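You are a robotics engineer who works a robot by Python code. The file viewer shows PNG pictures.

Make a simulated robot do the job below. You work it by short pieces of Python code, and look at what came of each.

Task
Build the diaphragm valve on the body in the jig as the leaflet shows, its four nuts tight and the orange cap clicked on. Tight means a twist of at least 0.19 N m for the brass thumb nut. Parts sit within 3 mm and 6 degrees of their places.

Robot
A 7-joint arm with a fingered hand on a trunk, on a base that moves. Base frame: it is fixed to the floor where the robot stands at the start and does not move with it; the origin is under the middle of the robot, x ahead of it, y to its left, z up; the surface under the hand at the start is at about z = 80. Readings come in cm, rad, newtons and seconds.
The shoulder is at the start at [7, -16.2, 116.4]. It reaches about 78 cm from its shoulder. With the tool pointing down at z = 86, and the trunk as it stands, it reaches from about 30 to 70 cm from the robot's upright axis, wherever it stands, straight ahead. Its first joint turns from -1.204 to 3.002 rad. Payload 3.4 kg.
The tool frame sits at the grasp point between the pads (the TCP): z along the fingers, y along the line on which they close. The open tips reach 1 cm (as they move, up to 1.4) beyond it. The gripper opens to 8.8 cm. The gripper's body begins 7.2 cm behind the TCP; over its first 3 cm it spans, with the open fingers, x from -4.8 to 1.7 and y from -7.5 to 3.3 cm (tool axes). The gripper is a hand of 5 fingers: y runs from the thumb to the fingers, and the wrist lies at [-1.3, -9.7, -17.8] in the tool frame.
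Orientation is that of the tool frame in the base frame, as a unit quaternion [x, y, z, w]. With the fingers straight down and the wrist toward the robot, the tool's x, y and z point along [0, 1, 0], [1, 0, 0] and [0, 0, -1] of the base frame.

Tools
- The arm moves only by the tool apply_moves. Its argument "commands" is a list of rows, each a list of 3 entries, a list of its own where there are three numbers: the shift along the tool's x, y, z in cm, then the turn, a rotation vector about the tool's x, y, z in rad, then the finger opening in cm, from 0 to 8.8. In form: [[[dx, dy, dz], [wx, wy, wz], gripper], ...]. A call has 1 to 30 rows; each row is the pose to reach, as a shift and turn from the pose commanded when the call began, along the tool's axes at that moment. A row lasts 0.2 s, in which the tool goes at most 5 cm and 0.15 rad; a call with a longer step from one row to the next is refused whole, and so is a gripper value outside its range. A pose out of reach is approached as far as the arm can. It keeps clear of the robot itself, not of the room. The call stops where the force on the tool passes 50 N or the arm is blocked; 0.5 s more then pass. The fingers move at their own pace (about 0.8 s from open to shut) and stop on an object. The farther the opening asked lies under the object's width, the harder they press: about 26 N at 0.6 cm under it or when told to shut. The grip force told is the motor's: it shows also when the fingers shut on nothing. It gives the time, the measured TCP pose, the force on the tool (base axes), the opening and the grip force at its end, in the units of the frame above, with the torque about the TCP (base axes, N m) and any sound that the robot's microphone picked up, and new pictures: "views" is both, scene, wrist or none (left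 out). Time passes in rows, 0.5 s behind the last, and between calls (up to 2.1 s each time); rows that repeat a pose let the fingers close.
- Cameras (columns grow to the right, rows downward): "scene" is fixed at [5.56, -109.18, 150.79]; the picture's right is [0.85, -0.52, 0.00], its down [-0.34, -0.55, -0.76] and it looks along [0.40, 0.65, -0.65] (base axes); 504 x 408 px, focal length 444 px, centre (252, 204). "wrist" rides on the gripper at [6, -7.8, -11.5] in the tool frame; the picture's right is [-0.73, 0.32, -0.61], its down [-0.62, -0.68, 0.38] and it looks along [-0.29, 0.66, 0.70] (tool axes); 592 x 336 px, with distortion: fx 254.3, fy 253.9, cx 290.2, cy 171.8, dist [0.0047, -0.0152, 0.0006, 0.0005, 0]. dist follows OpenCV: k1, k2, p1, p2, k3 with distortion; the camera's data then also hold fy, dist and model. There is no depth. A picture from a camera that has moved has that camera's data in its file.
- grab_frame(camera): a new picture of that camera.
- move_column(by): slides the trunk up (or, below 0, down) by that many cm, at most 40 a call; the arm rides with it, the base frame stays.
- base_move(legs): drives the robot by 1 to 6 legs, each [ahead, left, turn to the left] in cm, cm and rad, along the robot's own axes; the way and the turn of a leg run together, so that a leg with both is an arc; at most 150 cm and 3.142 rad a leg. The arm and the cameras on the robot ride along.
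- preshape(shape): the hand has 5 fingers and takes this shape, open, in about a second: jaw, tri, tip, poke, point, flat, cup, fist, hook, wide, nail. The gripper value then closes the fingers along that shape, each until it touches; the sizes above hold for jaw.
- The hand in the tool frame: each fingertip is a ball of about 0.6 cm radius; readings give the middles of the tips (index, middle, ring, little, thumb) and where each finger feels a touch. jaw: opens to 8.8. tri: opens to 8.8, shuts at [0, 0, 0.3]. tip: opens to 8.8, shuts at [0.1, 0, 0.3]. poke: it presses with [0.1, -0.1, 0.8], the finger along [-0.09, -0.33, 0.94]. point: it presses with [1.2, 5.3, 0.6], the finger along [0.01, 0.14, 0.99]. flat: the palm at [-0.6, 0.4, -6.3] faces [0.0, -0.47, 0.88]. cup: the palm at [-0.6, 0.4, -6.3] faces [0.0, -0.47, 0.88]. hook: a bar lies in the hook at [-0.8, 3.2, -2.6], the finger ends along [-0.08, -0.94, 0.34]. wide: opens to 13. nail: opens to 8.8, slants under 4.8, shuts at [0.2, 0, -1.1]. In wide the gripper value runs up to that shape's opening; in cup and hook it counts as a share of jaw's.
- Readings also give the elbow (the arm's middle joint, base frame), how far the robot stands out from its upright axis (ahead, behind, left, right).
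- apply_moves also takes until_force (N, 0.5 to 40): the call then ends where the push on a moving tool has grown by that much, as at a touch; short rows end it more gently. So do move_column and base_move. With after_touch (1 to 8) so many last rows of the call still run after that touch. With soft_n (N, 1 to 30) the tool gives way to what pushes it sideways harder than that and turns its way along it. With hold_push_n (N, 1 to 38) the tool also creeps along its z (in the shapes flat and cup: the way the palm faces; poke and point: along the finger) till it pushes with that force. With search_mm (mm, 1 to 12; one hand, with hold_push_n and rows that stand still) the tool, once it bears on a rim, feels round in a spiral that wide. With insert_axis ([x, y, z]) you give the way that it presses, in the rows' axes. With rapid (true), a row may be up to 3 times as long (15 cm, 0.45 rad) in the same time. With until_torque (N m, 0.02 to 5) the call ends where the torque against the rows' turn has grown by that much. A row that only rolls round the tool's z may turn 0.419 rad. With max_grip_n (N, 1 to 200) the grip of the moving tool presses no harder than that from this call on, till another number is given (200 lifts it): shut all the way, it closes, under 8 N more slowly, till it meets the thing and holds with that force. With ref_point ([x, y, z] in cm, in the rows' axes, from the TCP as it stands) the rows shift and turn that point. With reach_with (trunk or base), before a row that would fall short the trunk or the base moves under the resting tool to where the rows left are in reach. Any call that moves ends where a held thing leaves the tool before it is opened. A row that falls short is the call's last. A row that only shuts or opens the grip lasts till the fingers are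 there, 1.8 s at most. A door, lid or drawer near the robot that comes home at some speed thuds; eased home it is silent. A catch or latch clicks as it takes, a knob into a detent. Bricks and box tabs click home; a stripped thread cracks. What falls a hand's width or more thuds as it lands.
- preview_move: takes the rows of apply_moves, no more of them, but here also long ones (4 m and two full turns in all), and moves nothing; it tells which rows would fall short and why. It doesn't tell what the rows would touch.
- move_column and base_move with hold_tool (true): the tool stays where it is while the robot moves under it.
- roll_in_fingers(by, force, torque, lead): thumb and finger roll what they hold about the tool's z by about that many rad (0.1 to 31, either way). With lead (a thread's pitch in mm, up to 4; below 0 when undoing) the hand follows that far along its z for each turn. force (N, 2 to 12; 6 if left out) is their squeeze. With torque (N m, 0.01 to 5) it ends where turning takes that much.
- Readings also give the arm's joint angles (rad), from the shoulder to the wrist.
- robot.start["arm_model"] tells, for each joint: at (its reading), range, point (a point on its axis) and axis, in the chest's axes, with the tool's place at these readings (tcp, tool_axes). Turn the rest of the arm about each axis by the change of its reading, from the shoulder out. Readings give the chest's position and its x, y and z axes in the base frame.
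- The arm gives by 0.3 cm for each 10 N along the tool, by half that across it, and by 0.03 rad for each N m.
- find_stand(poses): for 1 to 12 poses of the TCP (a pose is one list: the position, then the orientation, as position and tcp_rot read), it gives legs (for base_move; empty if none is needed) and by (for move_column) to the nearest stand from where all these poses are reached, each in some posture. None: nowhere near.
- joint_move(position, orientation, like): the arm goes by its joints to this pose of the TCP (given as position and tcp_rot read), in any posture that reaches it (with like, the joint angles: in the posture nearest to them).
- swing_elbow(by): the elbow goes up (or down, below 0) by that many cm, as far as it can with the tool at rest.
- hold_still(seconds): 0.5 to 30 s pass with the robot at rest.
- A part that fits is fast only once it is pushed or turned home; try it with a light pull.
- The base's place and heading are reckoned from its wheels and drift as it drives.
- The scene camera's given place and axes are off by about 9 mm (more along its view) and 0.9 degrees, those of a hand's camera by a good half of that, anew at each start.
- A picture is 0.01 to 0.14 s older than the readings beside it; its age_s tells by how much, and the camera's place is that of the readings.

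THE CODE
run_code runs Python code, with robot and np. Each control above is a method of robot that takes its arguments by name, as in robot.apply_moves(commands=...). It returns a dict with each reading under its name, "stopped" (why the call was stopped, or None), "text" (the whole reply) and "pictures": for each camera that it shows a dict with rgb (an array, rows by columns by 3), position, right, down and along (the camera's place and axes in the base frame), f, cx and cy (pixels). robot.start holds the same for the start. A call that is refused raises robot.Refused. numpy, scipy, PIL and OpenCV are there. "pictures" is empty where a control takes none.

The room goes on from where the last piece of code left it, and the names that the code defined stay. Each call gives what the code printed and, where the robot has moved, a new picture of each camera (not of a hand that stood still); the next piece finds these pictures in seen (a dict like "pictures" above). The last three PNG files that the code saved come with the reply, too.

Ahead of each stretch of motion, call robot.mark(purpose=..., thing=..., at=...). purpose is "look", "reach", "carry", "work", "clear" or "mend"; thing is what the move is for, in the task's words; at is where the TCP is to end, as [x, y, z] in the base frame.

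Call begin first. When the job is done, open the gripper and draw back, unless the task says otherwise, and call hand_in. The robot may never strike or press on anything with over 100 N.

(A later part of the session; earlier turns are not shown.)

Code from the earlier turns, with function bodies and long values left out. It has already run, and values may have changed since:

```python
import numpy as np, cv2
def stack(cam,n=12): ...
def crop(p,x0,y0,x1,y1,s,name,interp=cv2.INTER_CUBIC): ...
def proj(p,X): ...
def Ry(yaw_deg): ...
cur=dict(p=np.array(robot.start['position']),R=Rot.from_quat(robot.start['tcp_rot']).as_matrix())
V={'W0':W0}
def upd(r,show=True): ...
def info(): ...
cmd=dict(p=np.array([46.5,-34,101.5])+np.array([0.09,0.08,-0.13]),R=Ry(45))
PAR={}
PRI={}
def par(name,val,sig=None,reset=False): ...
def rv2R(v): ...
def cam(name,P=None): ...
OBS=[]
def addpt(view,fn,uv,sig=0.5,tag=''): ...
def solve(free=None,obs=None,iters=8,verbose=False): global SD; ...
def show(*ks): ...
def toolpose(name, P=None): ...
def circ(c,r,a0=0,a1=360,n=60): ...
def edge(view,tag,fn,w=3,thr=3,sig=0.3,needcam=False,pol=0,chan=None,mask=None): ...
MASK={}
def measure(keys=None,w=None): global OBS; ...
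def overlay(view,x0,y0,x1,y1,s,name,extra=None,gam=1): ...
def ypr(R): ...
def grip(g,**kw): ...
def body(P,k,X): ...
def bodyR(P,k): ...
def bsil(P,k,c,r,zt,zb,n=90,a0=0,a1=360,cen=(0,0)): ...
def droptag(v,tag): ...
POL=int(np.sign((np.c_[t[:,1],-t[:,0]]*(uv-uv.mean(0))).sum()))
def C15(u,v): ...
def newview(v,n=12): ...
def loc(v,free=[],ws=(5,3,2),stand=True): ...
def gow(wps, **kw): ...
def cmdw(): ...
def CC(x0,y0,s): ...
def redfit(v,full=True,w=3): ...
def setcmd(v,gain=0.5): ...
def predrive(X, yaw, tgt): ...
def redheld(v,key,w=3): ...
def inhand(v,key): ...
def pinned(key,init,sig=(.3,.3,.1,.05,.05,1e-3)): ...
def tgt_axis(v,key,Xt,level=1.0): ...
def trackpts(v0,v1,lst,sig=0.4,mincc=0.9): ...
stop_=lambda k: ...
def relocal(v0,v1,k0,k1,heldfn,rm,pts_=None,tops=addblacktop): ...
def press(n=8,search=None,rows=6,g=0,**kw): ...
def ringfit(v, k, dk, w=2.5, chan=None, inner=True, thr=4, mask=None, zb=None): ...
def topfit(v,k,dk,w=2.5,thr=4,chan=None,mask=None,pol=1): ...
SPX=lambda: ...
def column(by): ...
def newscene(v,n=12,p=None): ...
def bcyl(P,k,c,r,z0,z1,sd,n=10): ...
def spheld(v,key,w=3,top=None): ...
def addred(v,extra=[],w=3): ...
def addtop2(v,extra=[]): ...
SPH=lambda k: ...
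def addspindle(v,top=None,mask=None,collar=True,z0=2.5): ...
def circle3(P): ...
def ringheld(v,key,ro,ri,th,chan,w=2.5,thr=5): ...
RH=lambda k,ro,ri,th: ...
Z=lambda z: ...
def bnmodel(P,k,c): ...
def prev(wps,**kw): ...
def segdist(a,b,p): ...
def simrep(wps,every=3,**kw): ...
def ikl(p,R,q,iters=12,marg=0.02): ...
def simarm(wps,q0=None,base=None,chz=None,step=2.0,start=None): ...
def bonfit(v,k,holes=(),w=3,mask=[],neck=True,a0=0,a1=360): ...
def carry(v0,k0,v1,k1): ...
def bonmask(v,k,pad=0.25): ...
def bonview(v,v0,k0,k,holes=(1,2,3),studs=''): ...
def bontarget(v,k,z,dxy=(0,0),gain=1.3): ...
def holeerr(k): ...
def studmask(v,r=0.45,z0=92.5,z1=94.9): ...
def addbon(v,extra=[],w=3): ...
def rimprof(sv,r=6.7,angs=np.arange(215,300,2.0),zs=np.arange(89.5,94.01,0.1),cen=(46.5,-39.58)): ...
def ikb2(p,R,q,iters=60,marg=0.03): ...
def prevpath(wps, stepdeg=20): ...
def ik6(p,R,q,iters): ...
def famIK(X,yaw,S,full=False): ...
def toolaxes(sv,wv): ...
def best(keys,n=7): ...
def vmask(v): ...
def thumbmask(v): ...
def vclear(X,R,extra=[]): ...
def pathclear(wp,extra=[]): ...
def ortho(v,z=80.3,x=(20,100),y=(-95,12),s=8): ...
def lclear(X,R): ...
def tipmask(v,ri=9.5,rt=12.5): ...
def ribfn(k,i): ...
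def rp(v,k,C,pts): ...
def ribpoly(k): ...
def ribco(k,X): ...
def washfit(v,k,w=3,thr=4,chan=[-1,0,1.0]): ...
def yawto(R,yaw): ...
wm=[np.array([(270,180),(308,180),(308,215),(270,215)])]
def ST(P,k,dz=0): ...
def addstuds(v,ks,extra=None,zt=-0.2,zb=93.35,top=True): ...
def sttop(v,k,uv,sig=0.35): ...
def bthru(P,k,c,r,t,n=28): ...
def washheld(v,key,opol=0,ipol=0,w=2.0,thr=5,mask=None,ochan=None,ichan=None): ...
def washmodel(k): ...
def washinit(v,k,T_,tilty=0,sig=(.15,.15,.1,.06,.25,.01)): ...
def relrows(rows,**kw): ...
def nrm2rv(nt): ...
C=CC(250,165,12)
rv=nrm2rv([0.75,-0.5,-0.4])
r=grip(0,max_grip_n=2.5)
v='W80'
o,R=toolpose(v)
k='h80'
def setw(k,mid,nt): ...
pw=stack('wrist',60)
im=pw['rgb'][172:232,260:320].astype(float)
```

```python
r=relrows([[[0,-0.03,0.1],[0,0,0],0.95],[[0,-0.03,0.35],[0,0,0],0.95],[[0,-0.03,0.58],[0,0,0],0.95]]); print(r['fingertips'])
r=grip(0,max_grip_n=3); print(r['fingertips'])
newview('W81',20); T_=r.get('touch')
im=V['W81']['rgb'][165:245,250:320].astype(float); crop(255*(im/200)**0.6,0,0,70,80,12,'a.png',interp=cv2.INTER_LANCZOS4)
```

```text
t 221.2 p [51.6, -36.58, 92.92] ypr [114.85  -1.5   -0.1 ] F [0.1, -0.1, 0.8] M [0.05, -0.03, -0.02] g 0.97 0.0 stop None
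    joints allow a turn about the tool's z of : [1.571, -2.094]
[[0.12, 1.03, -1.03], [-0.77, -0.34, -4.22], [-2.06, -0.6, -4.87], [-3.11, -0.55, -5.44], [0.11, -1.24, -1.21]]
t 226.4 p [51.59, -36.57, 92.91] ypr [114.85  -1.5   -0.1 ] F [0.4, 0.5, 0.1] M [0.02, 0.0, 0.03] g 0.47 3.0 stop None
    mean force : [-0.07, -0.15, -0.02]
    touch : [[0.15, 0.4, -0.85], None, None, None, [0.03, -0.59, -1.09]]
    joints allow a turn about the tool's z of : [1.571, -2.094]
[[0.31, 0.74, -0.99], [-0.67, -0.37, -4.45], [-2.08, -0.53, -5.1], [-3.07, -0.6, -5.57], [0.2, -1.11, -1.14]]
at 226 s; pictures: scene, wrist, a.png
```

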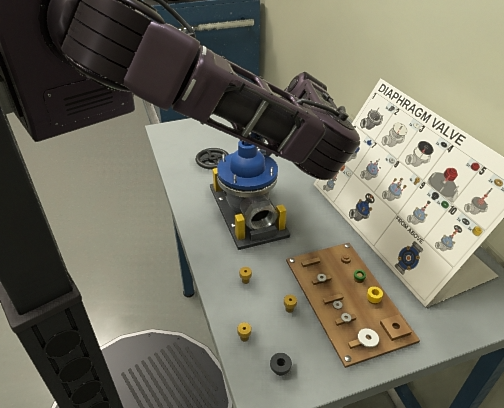

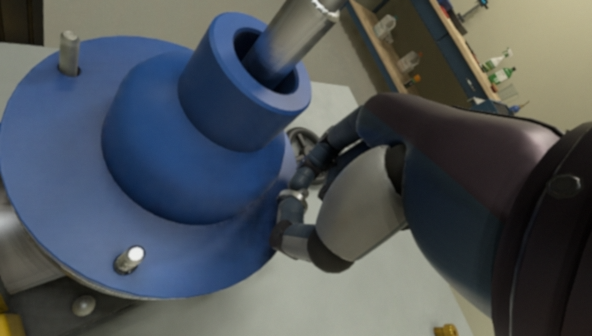

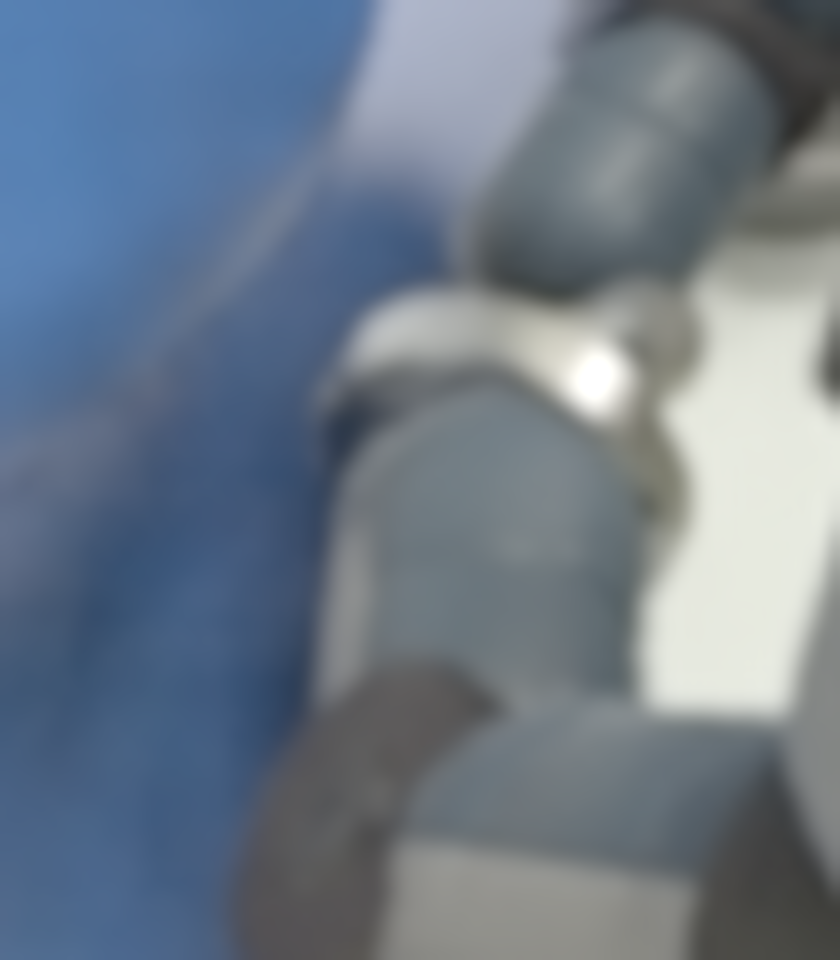

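```python
r=relrows([[[0,0,-z],[0,0,0],0] for z in (0.25,0.5,0.8,1.1,1.4,1.7,2.0,2.2)]); print(r['fingertips'])
newview('W82',20)
im=V['W82']['rgb'][165:245,240:320].astype(float); crop(255*(im/200)**0.6,0,0,80,80,12,'a.png',interp=cv2.INTER_LANCZOS4)
```

```text
t 228.4 p [51.61, -36.53, 95.1] ypr [114.96  -1.5   -0.1 ] F [0.0, -0.4, 0.2] M [0.02, -0.02, -0.04] g 0.24 2.9 stop None
    touch : [[0.24, 0.13, -1.21], None, None, None, [0.32, -0.28, -1.16]]
    joints allow a turn about the tool's z of : [1.571, -2.094]
[[0.26, 0.6, -1.15], [-0.67, -0.37, -4.45], [-2.08, -0.53, -5.1], [-3.07, -0.6, -5.57], [0.24, -0.72, -1.18]]
at 228 s; pictures: scene, wrist, a.png
```

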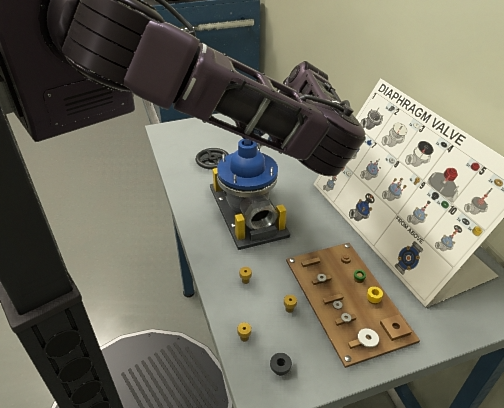

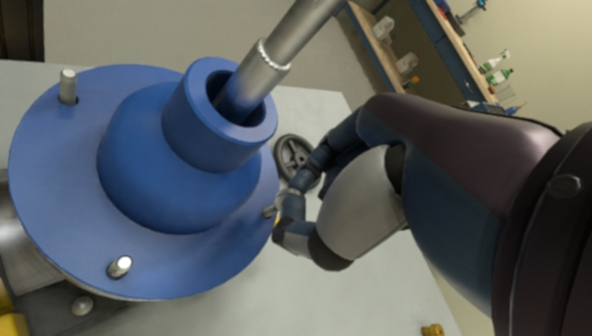

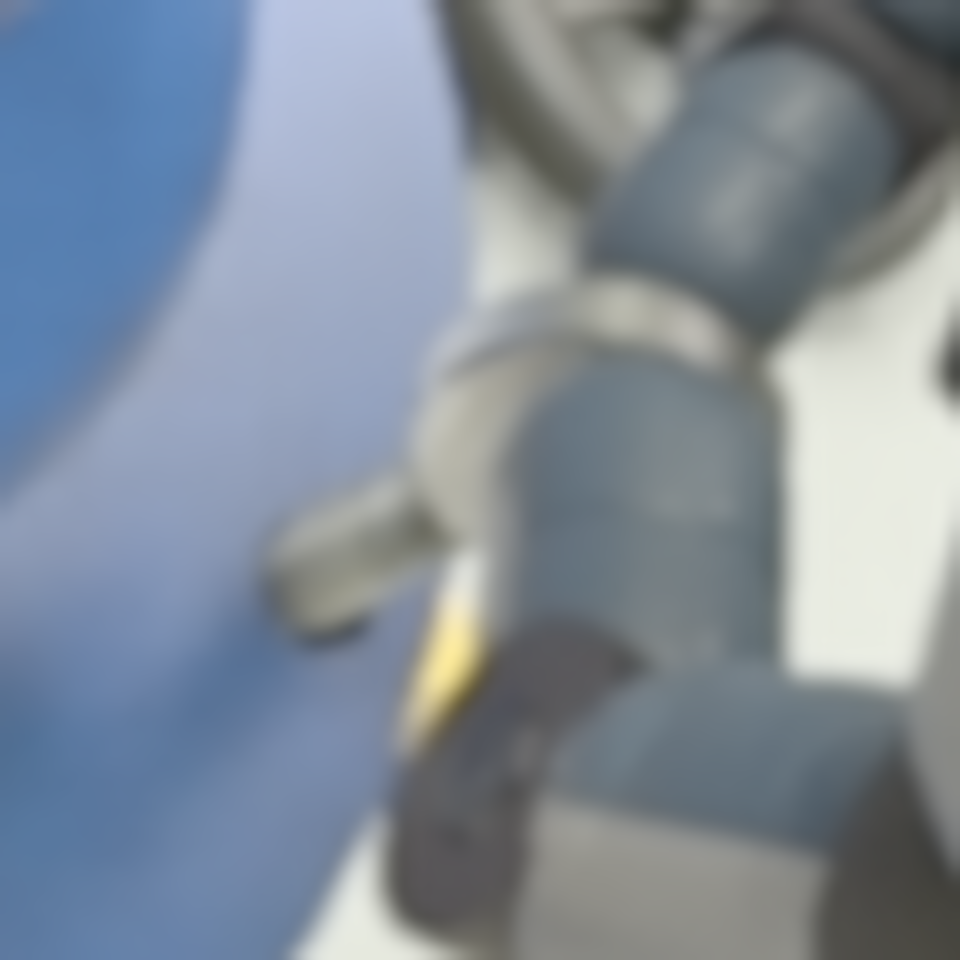

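```python
v='W82'; PRI['v_'+v]=(PAR['v_W76'].copy(),np.array([.1,.1,.08,.002,.002,.002])); PAR['v_'+v][:]=PAR['v_W76']; MASK[v]=thumbmask(v)
addbon(v,wm); addstuds(v,'CD'); loc(v,stand=False,ws=(3,2))
o,R=toolpose(v); k='h82'; PAR['wt'][0]=0.36
setw(k,[0.3,-0.07,-0.8],[0.1,-1,-0.2]); PRI[k]=(PAR[k].copy(),np.array([.3,.3,.3,.3,.3,.01]))
C=CC(240,165,12)
# touch constraints through the prior; outline from hand-picked points
def addedge(v,fn,uvs,sig=0.4,tag='man'):
    c=cam(v); X=fn(PAR); uv=proj(c,X); t=np.gradient(uv,axis=0); t/=np.linalg.norm(t,axis=1)[:,None]; nr=np.c_[t[:,1],-t[:,0]]
    idx=np.array([np.argmin(np.linalg.norm(uv-np.array(q),axis=1)) for q in uvs])
    OBS.append(dict(view=v,tag=tag,fn=fn,needcam=False,idx=idx,uv=np.array(uvs,float),n=nr[idx],sig=sig,rob=2.0))
front=[C(*p) for p in [(415,450),(425,410),(450,378),(500,352),(560,340),(620,343),(690,362),(425,500),(450,535)]]
back=[C(*p) for p in [(440,345),(480,305),(540,282),(610,273),(680,293),(740,335),(780,395)]]
for it in range(4):
    droptag(v,'man')
    addedge(v,lambda P:body(P,'h82',circ([0,0,0],P['wad'][0],n=200)),front); addedge(v,lambda P:body(P,'h82',circ([0,0,-P['wt'][0]],P['wad'][0],n=200)),back)
    solve(free=[k])
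print('normal in tool',(R.T@bodyR(PAR,k)[:,2]).round(2),'mid',(R.T@(body(PAR,k,[0,0,-0.18])-o)).round(2),SD[k].round(2))
overlay(v,260,172,320,232,16,'a.png',gam=0.6,extra=washmodel(k))
```

```text
fit: n 95 median|r| 0.183
fit: n 101 median|r| 0.202
v_W82 [ 0.0904  0.0264 -0.1321 -0.0025 -0.0009  0.0003] +- [0.008 0.014 0.007 0.001 0.001 0.001]
fit: n 16 median|r| 0.565
fit: n 16 median|r| 0.199
fit: n 16 median|r| 0.22
fit: n 16 median|r| 0.222
normal in tool [-0.13 -0.96 -0.24] mid [ 0.18 -0.16 -0.63] [0.01 0.11 0.12 0.04 0.05 0.01]
at 228 s; pictures: a.png
```

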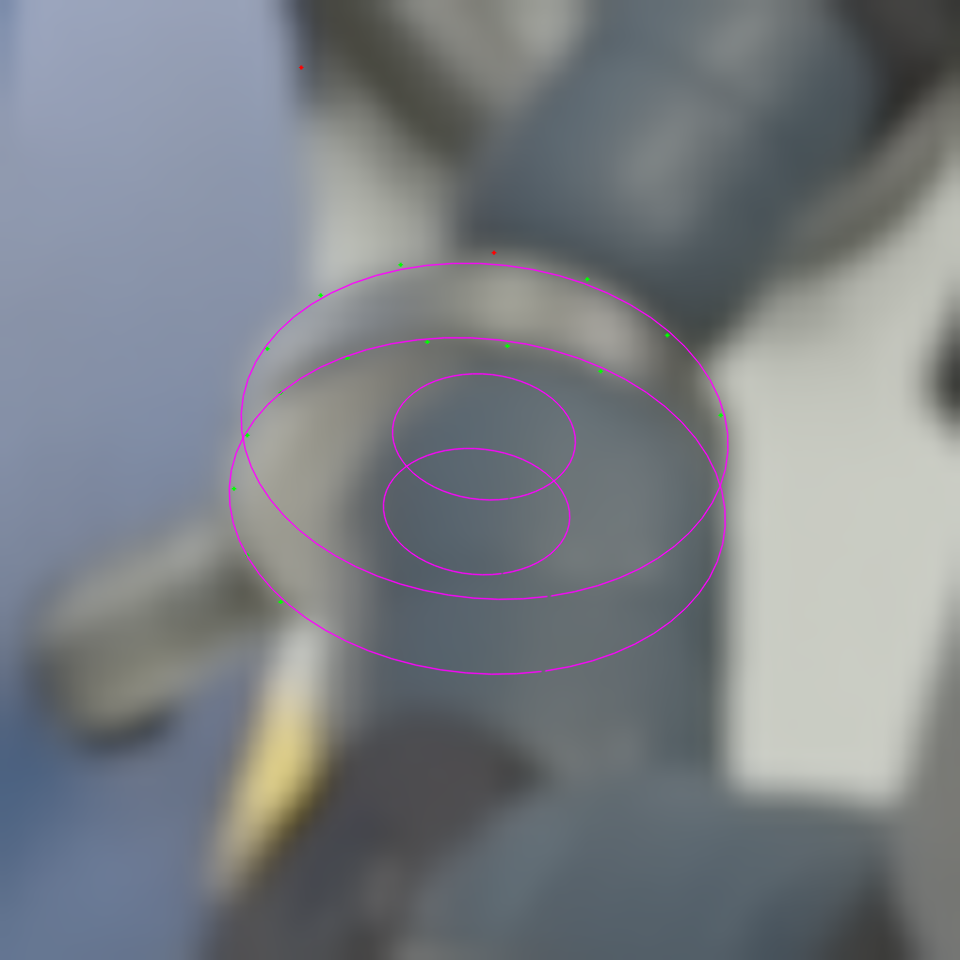

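```python
RIM=np.array([0.2,-0.2,0.25]); R_l=Ry(161)@rv2R([np.radians(12),0,0])
x,y,a_=PAR['rib1']; Xc=np.array([x+0.88*np.cos(a_),y+0.88*np.sin(a_),PAR['ribd'][2]])
Pl=Xc-R_l@RIM
setcmd('W82',0); pc,Rc=cmdw()
wp=[(pc+[2.0,0,1.0],Rc,0),(np.array([56.5,-43,95]),Ry(128),0),(np.array([54,-56,88]),Ry(152)@rv2R([np.radians(8),0,0]),0),(Pl+[-0.15,0,2.5],R_l,0),(Pl+[-0.15,0,0.8],R_l,0)]
pathclear(wp); print([lclear(w[0],w[1])[0] for w in wp]); simrep([(w[0],w[1]) for w in wp],every=6); print(prev(wp)[:200])
```

```text
clear [(1.5, 0), (2.9, 5), (2.2, 6), (5.5, 15), (9.4, 15)] elbow 29.4 fore 15.0
[np.float64(16.32), np.float64(12.16), np.float64(9.42), np.float64(11.23), np.float64(10.38)]
[ 53. -36.  96.] [ 0.99  0.48 -1.31  1.49  1.66 -1.14 -1.1 ] e 0.0 elbow [ 44. -66. 117.] d up/fore 29.4 16.1 29.4
[ 55. -49.  92.] [ 0.99  0.59 -1.35  1.29  1.74 -1.39 -1.75] e 0.03 elbow [ 43. -70. 118.] d up/fore 32.5 21.9 32.7
[ 51. -60.  86.] [ 0.9   0.8  -1.49  1.41  1.59 -1.32 -2.12] e 0.0 elbow [ 39. -75. 118.] d up/fore 37.1 23.7 38.5
[ 49. -61.  83.] [ 0.84  0.82 -1.51  1.39  1.54 -1.26 -2.19] e 0.0 elbow [ 38. -76. 117.] d up/fore 37.4 24.3 38.9
every row is in reach
fingertips at the last pose, as now bent (base frame): [[48.7, -61.6, 83.7], [49.2, -60.7, 87.2], [49.7, -59.4, 87.9], [50.0, -58.5, 88.4], [50.0, -62.0, 84.1]]
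at 228 s; pictures: scene, wrist
```

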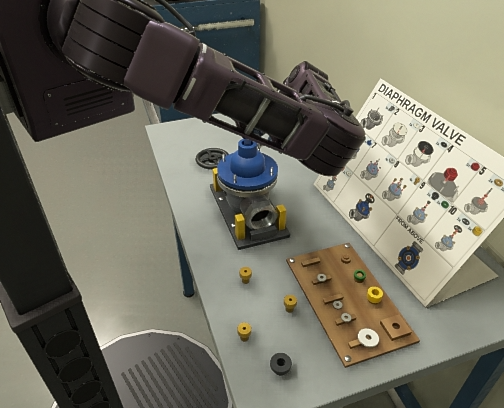

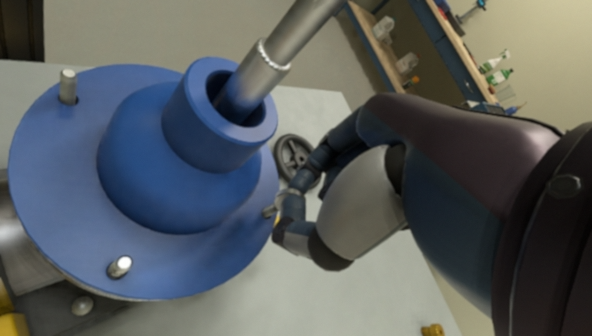

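```python
wp=[(pc+[1.6,0,1.3],Rc,0),(np.array([57,-43,95.5]),Ry(119),0),(np.array([54.5,-56.5,87.5]),Ry(144)@rv2R([np.radians(6),0,0]),0),(Pl+[-0.15,0,2.5],R_l,0),(Pl+[-0.15,0,0.8],R_l,0)]
pathclear(wp)
robot.mark(purpose='mend',thing='washer',at=[float(x) for x in Pl])
r=gow(wp,v=[1.2,3.0,3.2,2.5,1.0],rnd=1.8,max_grip_n=1.8); info()
newview('W83',20); v='W83'; MASK[v]=thumbmask(v); PAR['v_'+v][:3]=[0.2,0,0]
overlay(v,100,110,340,336,4.2,'a.png',gam=0.7,extra=[ribpoly(k) for k in (1,2,3)]+[circ(PAR[k],0.88,0,359) for k in ('w2','w3')])
```

```text
clear [(1.5, 0), (3.4, 5), (2.7, 7), (6.5, 14), (9.4, 15)] elbow 29.7 fore 15.0
t 231.8 p [49.63, -61.53, 82.7] ypr [161.11  12.13   0.2 ] F [-0.5, -0.1, 0.4] M [0.01, 0.01, -0.01] g 0.14 1.8 stop None
    touch : [[0.34, 0.16, -1.08], None, None, None, [0.31, -0.23, -1.0]]
    joints allow a turn about the tool's z of : [1.396, -2.094]
    shape nail
    fingertips [[0.34, 0.62, -0.98], [-0.67, -0.41, -4.28], [-2.09, -0.52, -4.85], [-3.07, -0.66, -5.48], [0.34, -0.78, -1.19]]
    joint angles [0.983, 0.805, -1.733, 1.403, 1.641, -1.155, -2.171]
    elbow [40.02, -75.62, 118.3]
    robot x, y, heading [10.04, -41.93, 0.102]
    chest position [10.1, -42.52, 131.67]
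at 232 s; pictures: scene, wrist, a.png
```

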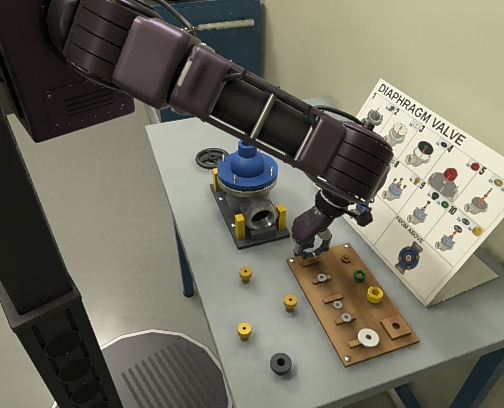

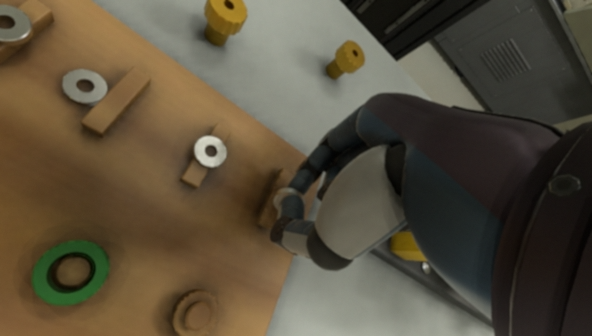

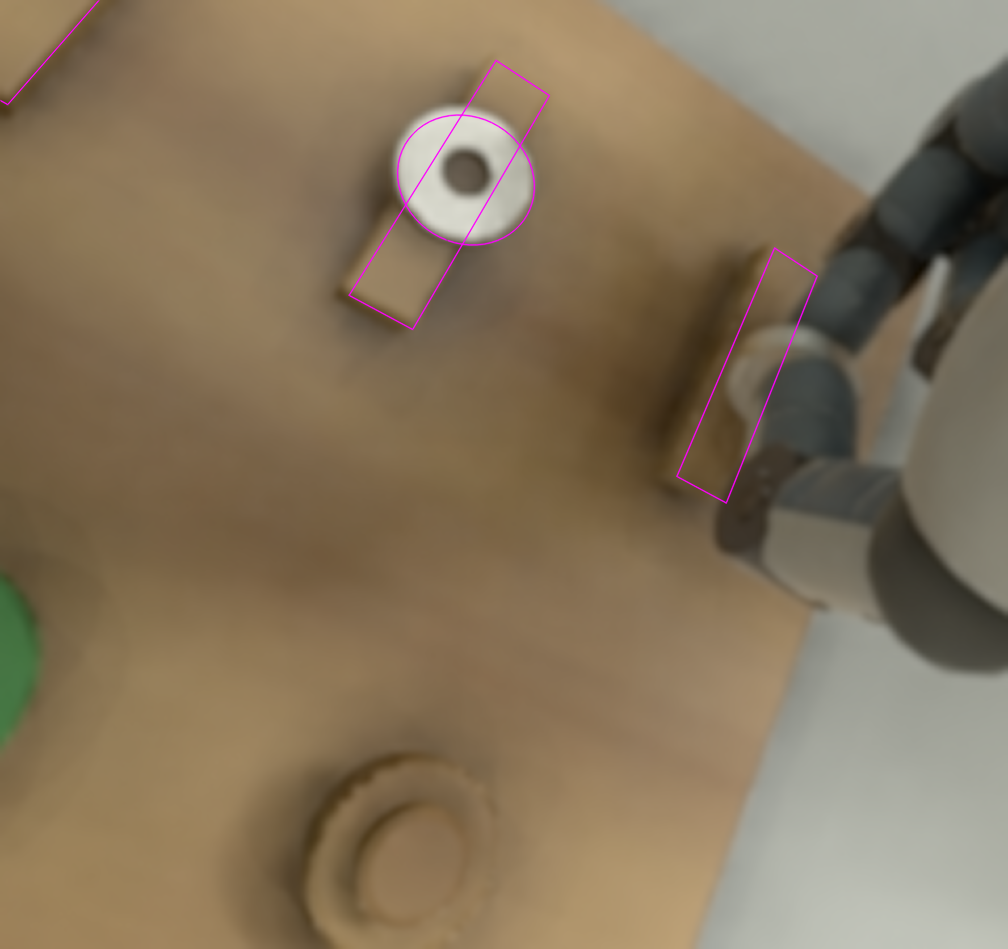

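```python
v='W83'; PRI['v_'+v]=(np.array([0.15,0,0,0,0,0.]),np.array([.15,.15,.07,.002,.002,.002]))
for k in ('w2','w3','w4'): washfit(v,k)
topfit(v,'green','greend',chan=[-1,1,0]); C=CC(100,110,4.2)
rp(v,2,C,{1:(343,287),0:(407,322)})
loc(v,['w3','w4'],stand=False,ws=(4,3,2))
o,R=toolpose(v); k='h83'; carry('W82','h82',v,k) if False else None
setw(k,[0.2,-0.18,-0.65],[-0.13,-0.96,-0.24]); PRI[k]=(PAR[k].copy(),np.array([.15,.15,.15,.2,.2,.01]))
print(o,ypr(R),'rim on rib',ribco(1,o+R@RIM))
overlay(v,255,165,320,235,14,'a.png',gam=0.6,extra=washmodel(k)+[ribpoly(1)])
overlay(v,0,0,260,336,3,'b.png',gam=0.7,extra=[ribpoly(k) for k in (1,2,3,4)])
```

```text
fit: n 504 median|r| 0.134
fit: n 506 median|r| 0.136
fit: n 499 median|r| 0.136
v_W83 [ 0.327   0.0436  0.0056 -0.0012  0.0026  0.0005] +- [0.021 0.02  0.009 0.001 0.002 0.   ]
w3 [ 46.749 -72.736  81.416] +- [0.002 0.002 0.011]
w4 [ 45.811 -76.153  82.188] +- [0.003 0.004 0.016]
[ 49.4643038  -61.38842301  82.73035095] [160.88  11.99   0.29] rim on rib [ 0.79 -0.01  0.79]
at 232 s; pictures: a.png, b.png
```

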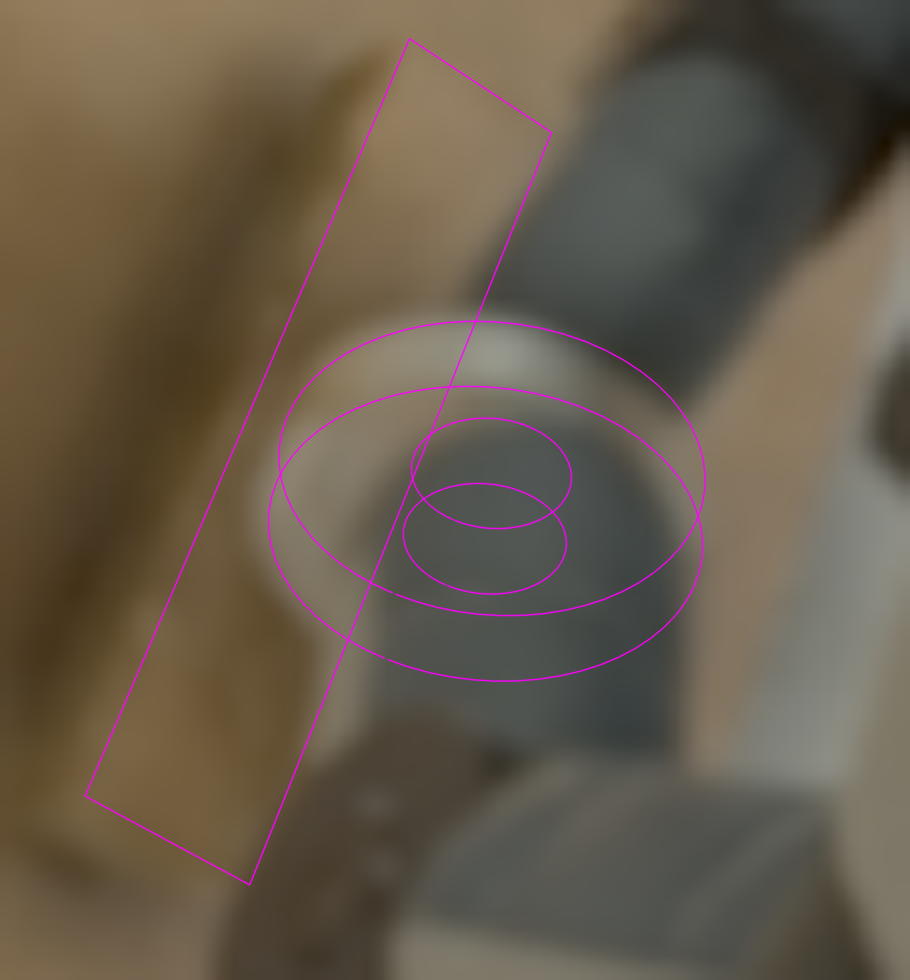

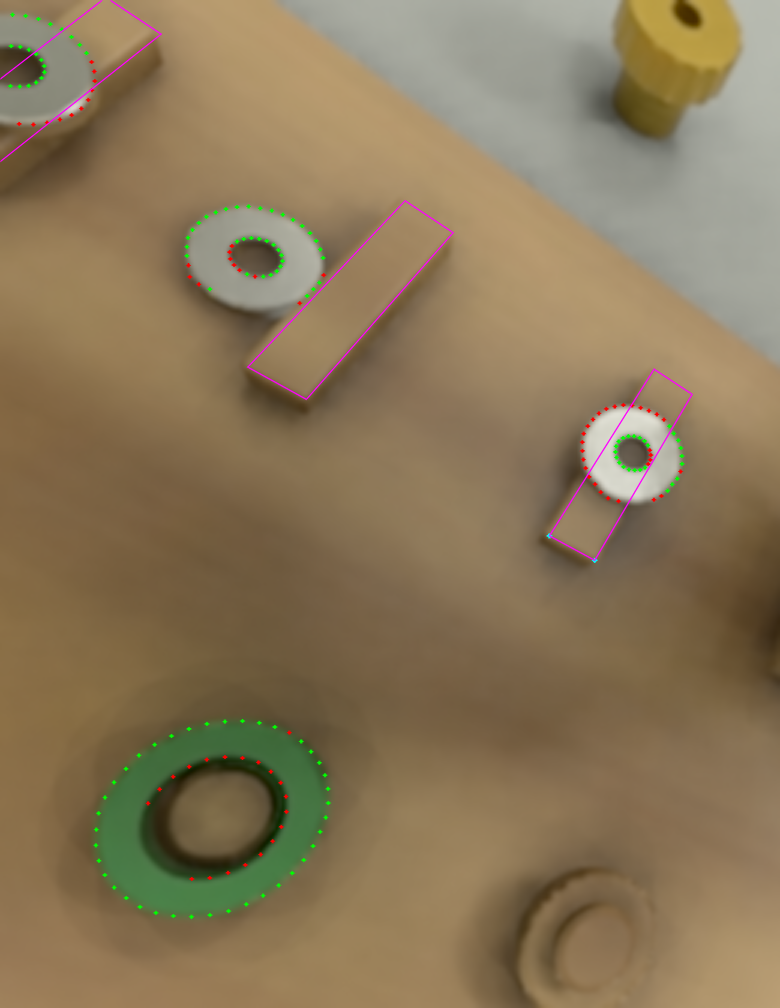

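```python
pc,Rc=cmdw()
r=gow([(pc+[0,0,-0.8],Rc,0)],v=0.3,rnd=1.0)
pc,Rc=cmdw(); up=cmd['R'].T@np.array([0,0,1.])
r=relrows([[list(map(float,up*z)),[0,0,0],3.2] for z in (0.05,0.3,0.8,1.4)])
newview('W84',20); v='W84'; MASK[v]=thumbmask(v); PAR['v_'+v][:]=PAR['v_W83']
overlay(v,180,120,330,270,6.5,'a.png',gam=0.7,extra=[ribpoly(k) for k in (1,2)])
```

```text
t 233.0 p [49.62, -61.51, 81.97] ypr [160.95  12.13   0.19] F [0.6, -0.1, 0.2] M [0.0, -0.01, 0.0] g 0.14 1.7 stop None
    touch : [[0.26, 0.09, -1.1], None, None, None, [0.28, -0.32, -1.13]]
    joints allow a turn about the tool's z of : [1.396, -2.094]
t 235.1 p [49.53, -61.54, 83.42] ypr [161.11  12.13   0.2 ] F [0.6, 0.5, 0.9] M [0.0, -0.01, 0.05] g 3.23 0.1 stop None
    joints allow a turn about the tool's z of : [1.396, -2.094]
at 235 s; pictures: scene, wrist, a.png
```

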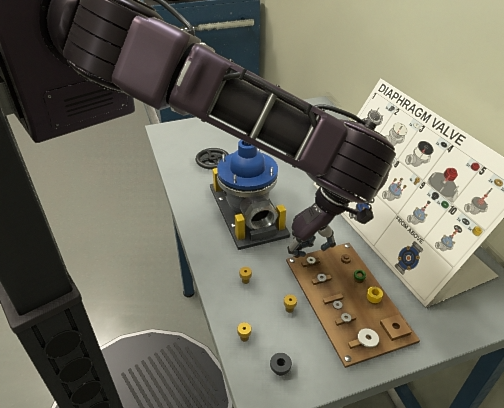

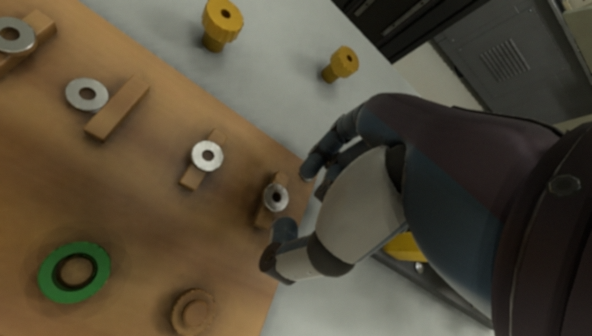

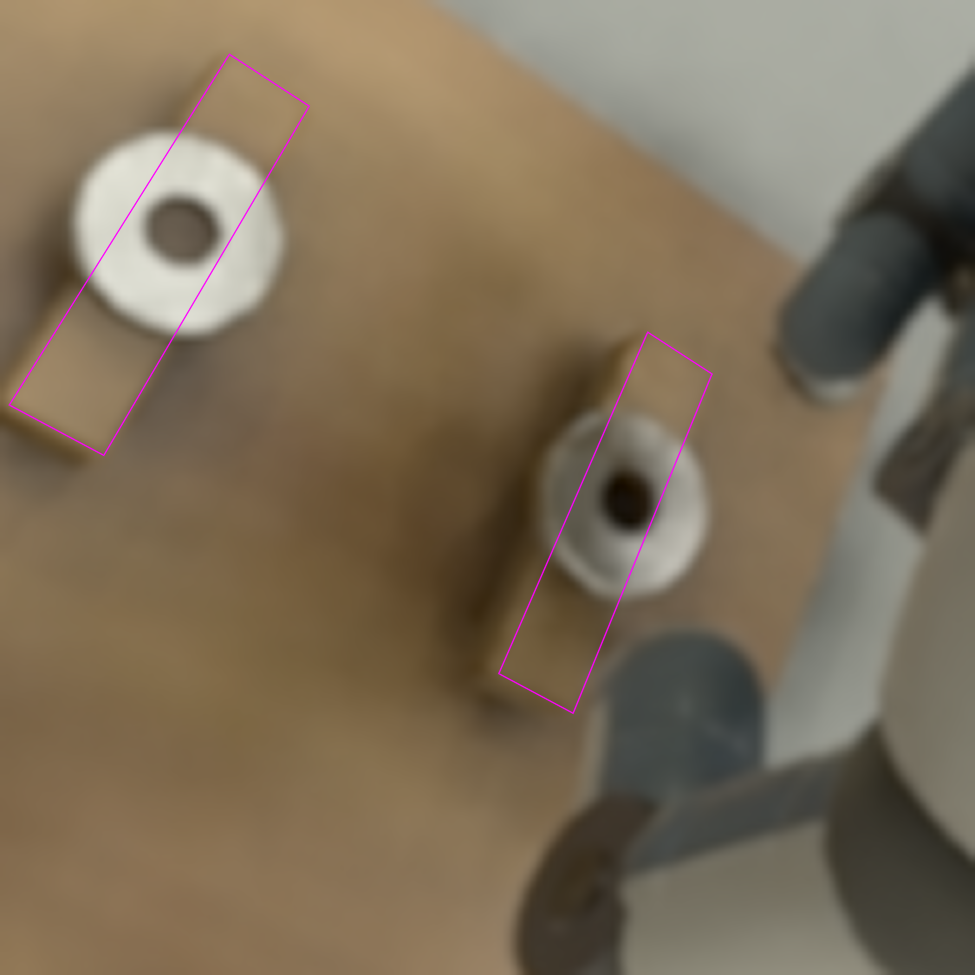

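```python
v='W84'; PRI['v_'+v]=(PAR['v_W83'].copy(),np.array([.1,.1,.07,.002,.002,.002]))
par('w1d',[48.8,-61.5,82.15],[.5,.5,.03],reset=True)
for k in ('w2','w3','w4','w1d'): washfit(v,k)
topfit(v,'green','greend',chan=[-1,1,0]); loc(v,['w1d'],stand=False,ws=(4,3,2)); print(ribco(1,PAR['w1d']))
setcmd(v,0)
R_w=Ry(164)@rv2R([np.radians(-2),0,0]); NPr=np.array([0.22,-0.1,-0.5])
Pg=np.array([PAR['w3'][0],PAR['w3'][1],81.0])-R_w@NPr
wp=[(np.array([47.6,-69.5,83.6]),Ry(163)@rv2R([np.radians(2),0,0]),2.8),(Pg+[0,0,2.4],R_w,2.7),(Pg+[0,0,1.2],R_w,2.7)]
robot.mark(purpose='reach',thing='washer',at=[float(x) for x in Pg])
r=gow(wp,v=[2.2,1.8,0.9],rnd=1.6); info()
newview('W85',20); v='W85'; MASK[v]=thumbmask(v); PAR['v_'+v][:]=PAR['v_W84']; PRI['v_'+v]=(PAR['v_W84'].copy(),np.array([.12,.12,.07,.002,.002,.002]))
for k in ('w3','w4'): washfit(v,k)
topfit(v,'disc','discd',chan=[-1,0,1]); topfit(v,'yellow','yellowd',chan=[0,1,-1]); loc(v,[],stand=False,ws=(4,3,2))
o,R=toolpose(v); print(o,ypr(R),'w3',(R.T@(PAR['w3']-o)).round(2))
overlay(v,60,60,340,336,3.6,'a.png',gam=0.7,extra=[ribpoly(k) for k in (3,4)])
```

```text
fit: n 252 median|r| 0.251
fit: n 252 median|r| 0.247
fit: n 246 median|r| 0.24
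v_W84 [ 0.3487  0.0646  0.016  -0.0019  0.0037 -0.0009] +- [0.022 0.016 0.01  0.001 0.001 0.   ]
w1d [ 48.821 -61.511  82.169] +- [0.012 0.016 0.028]
[-0.04 -0.02  0.43]
t 237.0 p [46.69, -72.69, 81.64] ypr [163.9   -1.88   0.02] F [-0.1, -0.7, -0.3] M [0.0, 0.02, 0.01] g 2.77 0.1 stop None
    joints allow a turn about the tool's z of : [2.793, -0.698]
    shape nail
    fingertips [[0.12, 2.02, -1.14], [-0.73, -0.3, -3.88], [-2.08, -0.54, -4.58], [-3.0, -0.7, -5.22], [0.07, -1.93, -1.23]]
    joint angles [0.995, 0.826, -1.908, 0.979, 2.016, -1.335, -2.765]
    elbow [39.63, -76.42, 118.68]
    robot x, y, heading [10.04, -41.93, 0.102]
    chest position [10.1, -42.62, 131.78]
fit: n 122 median|r| 0.47
fit: n 138 median|r| 0.364
fit: n 130 median|r| 0.302
v_W85 [ 0.2422  0.1621  0.1955 -0.0025  0.0005 -0.0005] +- [0.015 0.015 0.012 0.001 0.001 0.001]
[ 46.69372786 -72.47623484  81.70256031] [163.85  -1.98   0.13] w3 [ 0.23 -0.14  0.28]
at 237 s; pictures: scene, wrist, a.png
```

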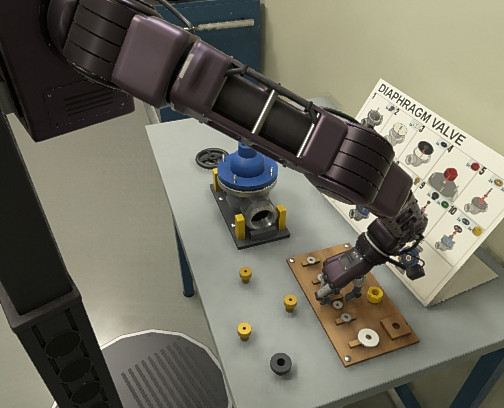

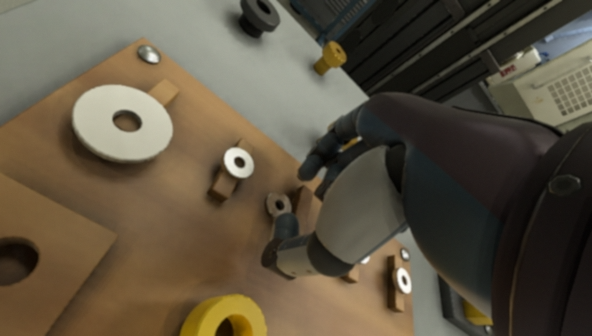

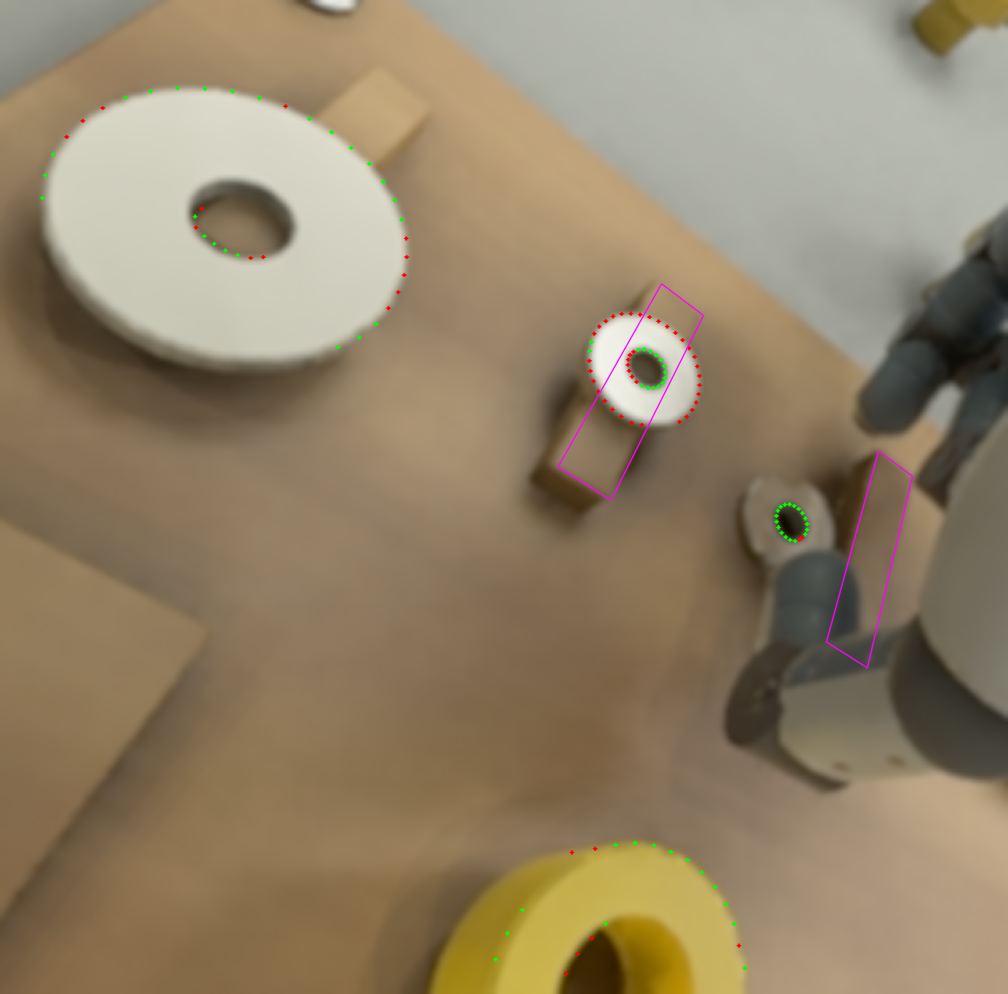

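```python
r=relrows([[[0.03,-0.02,z],[0,0,0],2.6] for z in (0.35,0.7,0.95,1.1,1.25)],until_force=2.5); print(r['fingertips'])
r=upd(robot.apply_moves(commands=[[[0,0,0],[0,0,0],float(cur['g'])]]*3,hold_push_n=3))
r=upd(robot.apply_moves(commands=[[[0,0,0],[0,0,0],0]],hold_push_n=3,max_grip_n=4)); cur['g']=0; print(r['fingertips'])
cmd['p']=cur['p'].copy()
newview('W86',20); v='W86'; MASK[v]=thumbmask(v); PAR['v_'+v][:]=PAR['v_W85']; PRI['v_'+v]=(PAR['v_W84'].copy(),np.array([.12,.12,.1,.002,.002,.002]))
washfit(v,'w4'); topfit(v,'disc','discd',chan=[-1,0,1]); loc(v,[],stand=False,ws=(4,3,2))
overlay(v,210,140,330,260,8,'a.png',gam=0.7,extra=[ribpoly(k) for k in (3,4)]+[circ(PAR['w3'],0.88,0,359)])
```

```text
t 238.4 p [46.76, -72.68, 80.5] ypr [164.06  -1.88   0.02] F [-0.1, 0.2, -0.7] M [0.01, 0.02, 0.02] g 2.7 0.0 stop None
    joints allow a turn about the tool's z of : [2.793, -0.524]
[[0.06, 1.94, -1.14], [-0.73, -0.3, -3.88], [-2.08, -0.54, -4.58], [-3.0, -0.7, -5.22], [0.07, -1.93, -1.23]]
t 239.5 p [46.73, -72.73, 80.34] ypr [163.9   -1.74  -0.16] F [0.2, -0.6, 5.4] M [-0.02, -0.02, -0.01] g 2.66 0.1 stop None
    mean force : [0.14, -0.53, 2.55]
    touch : [[0.53, 1.59, -0.42], None, None, None, [0.12, -1.99, -0.69]]
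    joints allow a turn about the tool's z of : [2.793, -0.524]
t 240.3 p [46.69, -72.73, 80.36] ypr [164.06  -1.81  -0.07] F [-0.5, 0.5, 3.1] M [-0.01, 0.03, 0.03] g 1.6 3.8 stop None
    touch : [[0.36, 0.85, -0.67], None, None, None, [0.02, -1.2, -0.85]]
    joints allow a turn about the tool's z of : [2.793, -0.524]
[[0.14, 1.18, -0.99], [-0.73, -0.3, -3.88], [-2.08, -0.54, -4.58], [-3.0, -0.7, -5.22], [0.23, -1.46, -1.12]]
fit: n 92 median|r| 0.517
fit: n 89 median|r| 0.329
fit: n 88 median|r| 0.328
v_W86 [ 0.307   0.1242 -0.0123 -0.004   0.0013 -0.0019] +- [0.018 0.023 0.017 0.001 0.002 0.001]
at 240 s; pictures: scene, wrist, a.png
```

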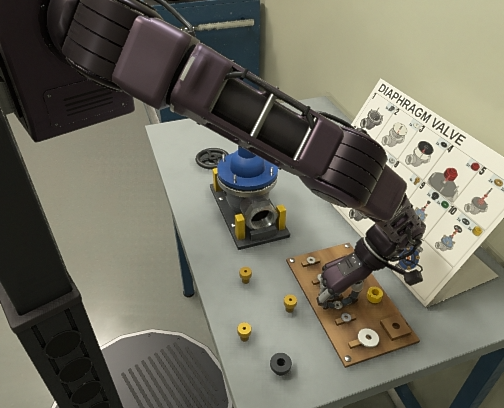

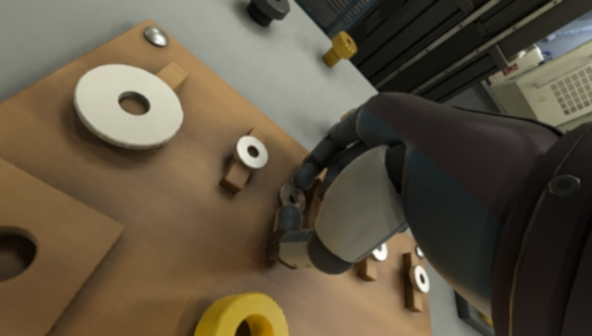

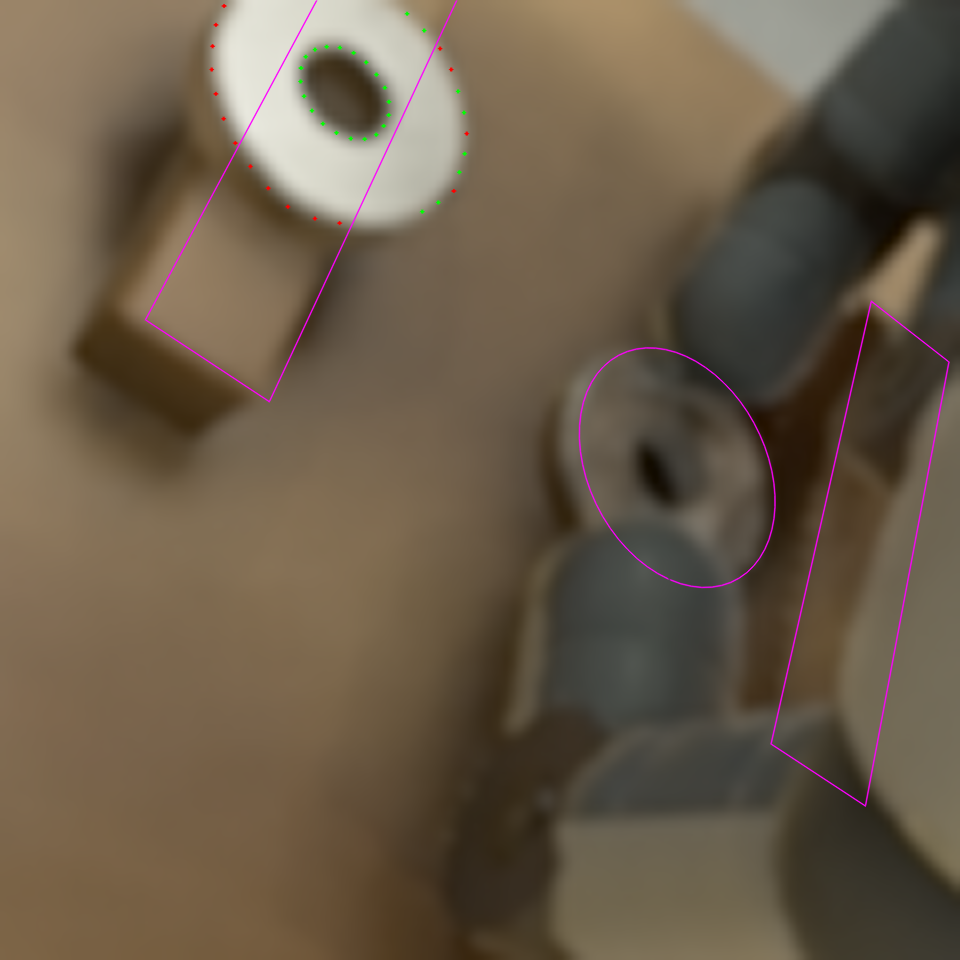

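```python
pc,Rc=cmdw(); dn=np.array([0.195,0.981,0])*1.52
robot.mark(purpose='carry',thing='washer',at=[float(x) for x in pc+dn+[0,0,0.85]])
r=gow([(pc+[0,0,1.45],Rc,0),(pc+dn+[0,0,1.45],Rc,0),(pc+dn+[0,0,0.92],Rc,0)],v=[0.6,0.6,0.3],rnd=1.0,max_grip_n=1.5); print(r['fingertips'])
newview('W87',20); v='W87'; MASK[v]=thumbmask(v); PAR['v_'+v][:]=PAR['v_W86']; PRI['v_'+v]=(PAR['v_W84'].copy(),np.array([.12,.12,.1,.002,.002,.002]))
washfit(v,'w4'); topfit(v,'disc','discd',chan=[-1,0,1]); loc(v,[],stand=False,ws=(4,3,2))
o,R=toolpose(v); print(ribco(3,o+R@np.array([0.22,-0.15,-0.5])))
overlay(v,210,140,330,260,8,'a.png',gam=0.7,extra=[ribpoly(k) for k in (3,4)])
```

```text
t 242.2 p [47.06, -71.17, 81.41] ypr [163.9   -1.81  -0.07] F [0.5, 0.3, 4.3] M [-0.01, 0.07, 0.02] g 1.02 1.4 stop None
    touch : [[0.6, 0.7, -0.67], None, None, None, [0.13, -1.01, -0.6]]
    joints allow a turn about the tool's z of : [2.793, -0.698]
[[0.24, 0.78, -1.27], [-0.73, -0.32, -4.32], [-2.08, -0.49, -4.88], [-3.08, -0.74, -5.41], [0.32, -1.37, -1.18]]
fit: n 82 median|r| 0.348
fit: n 90 median|r| 0.328
fit: n 91 median|r| 0.377
v_W87 [ 0.2661 -0.0017  0.0532 -0.0045  0.0017 -0.001 ] +- [0.02  0.025 0.018 0.001 0.002 0.001]
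[0.27 0.08 0.16]
at 242 s; pictures: scene, wrist, a.png
```

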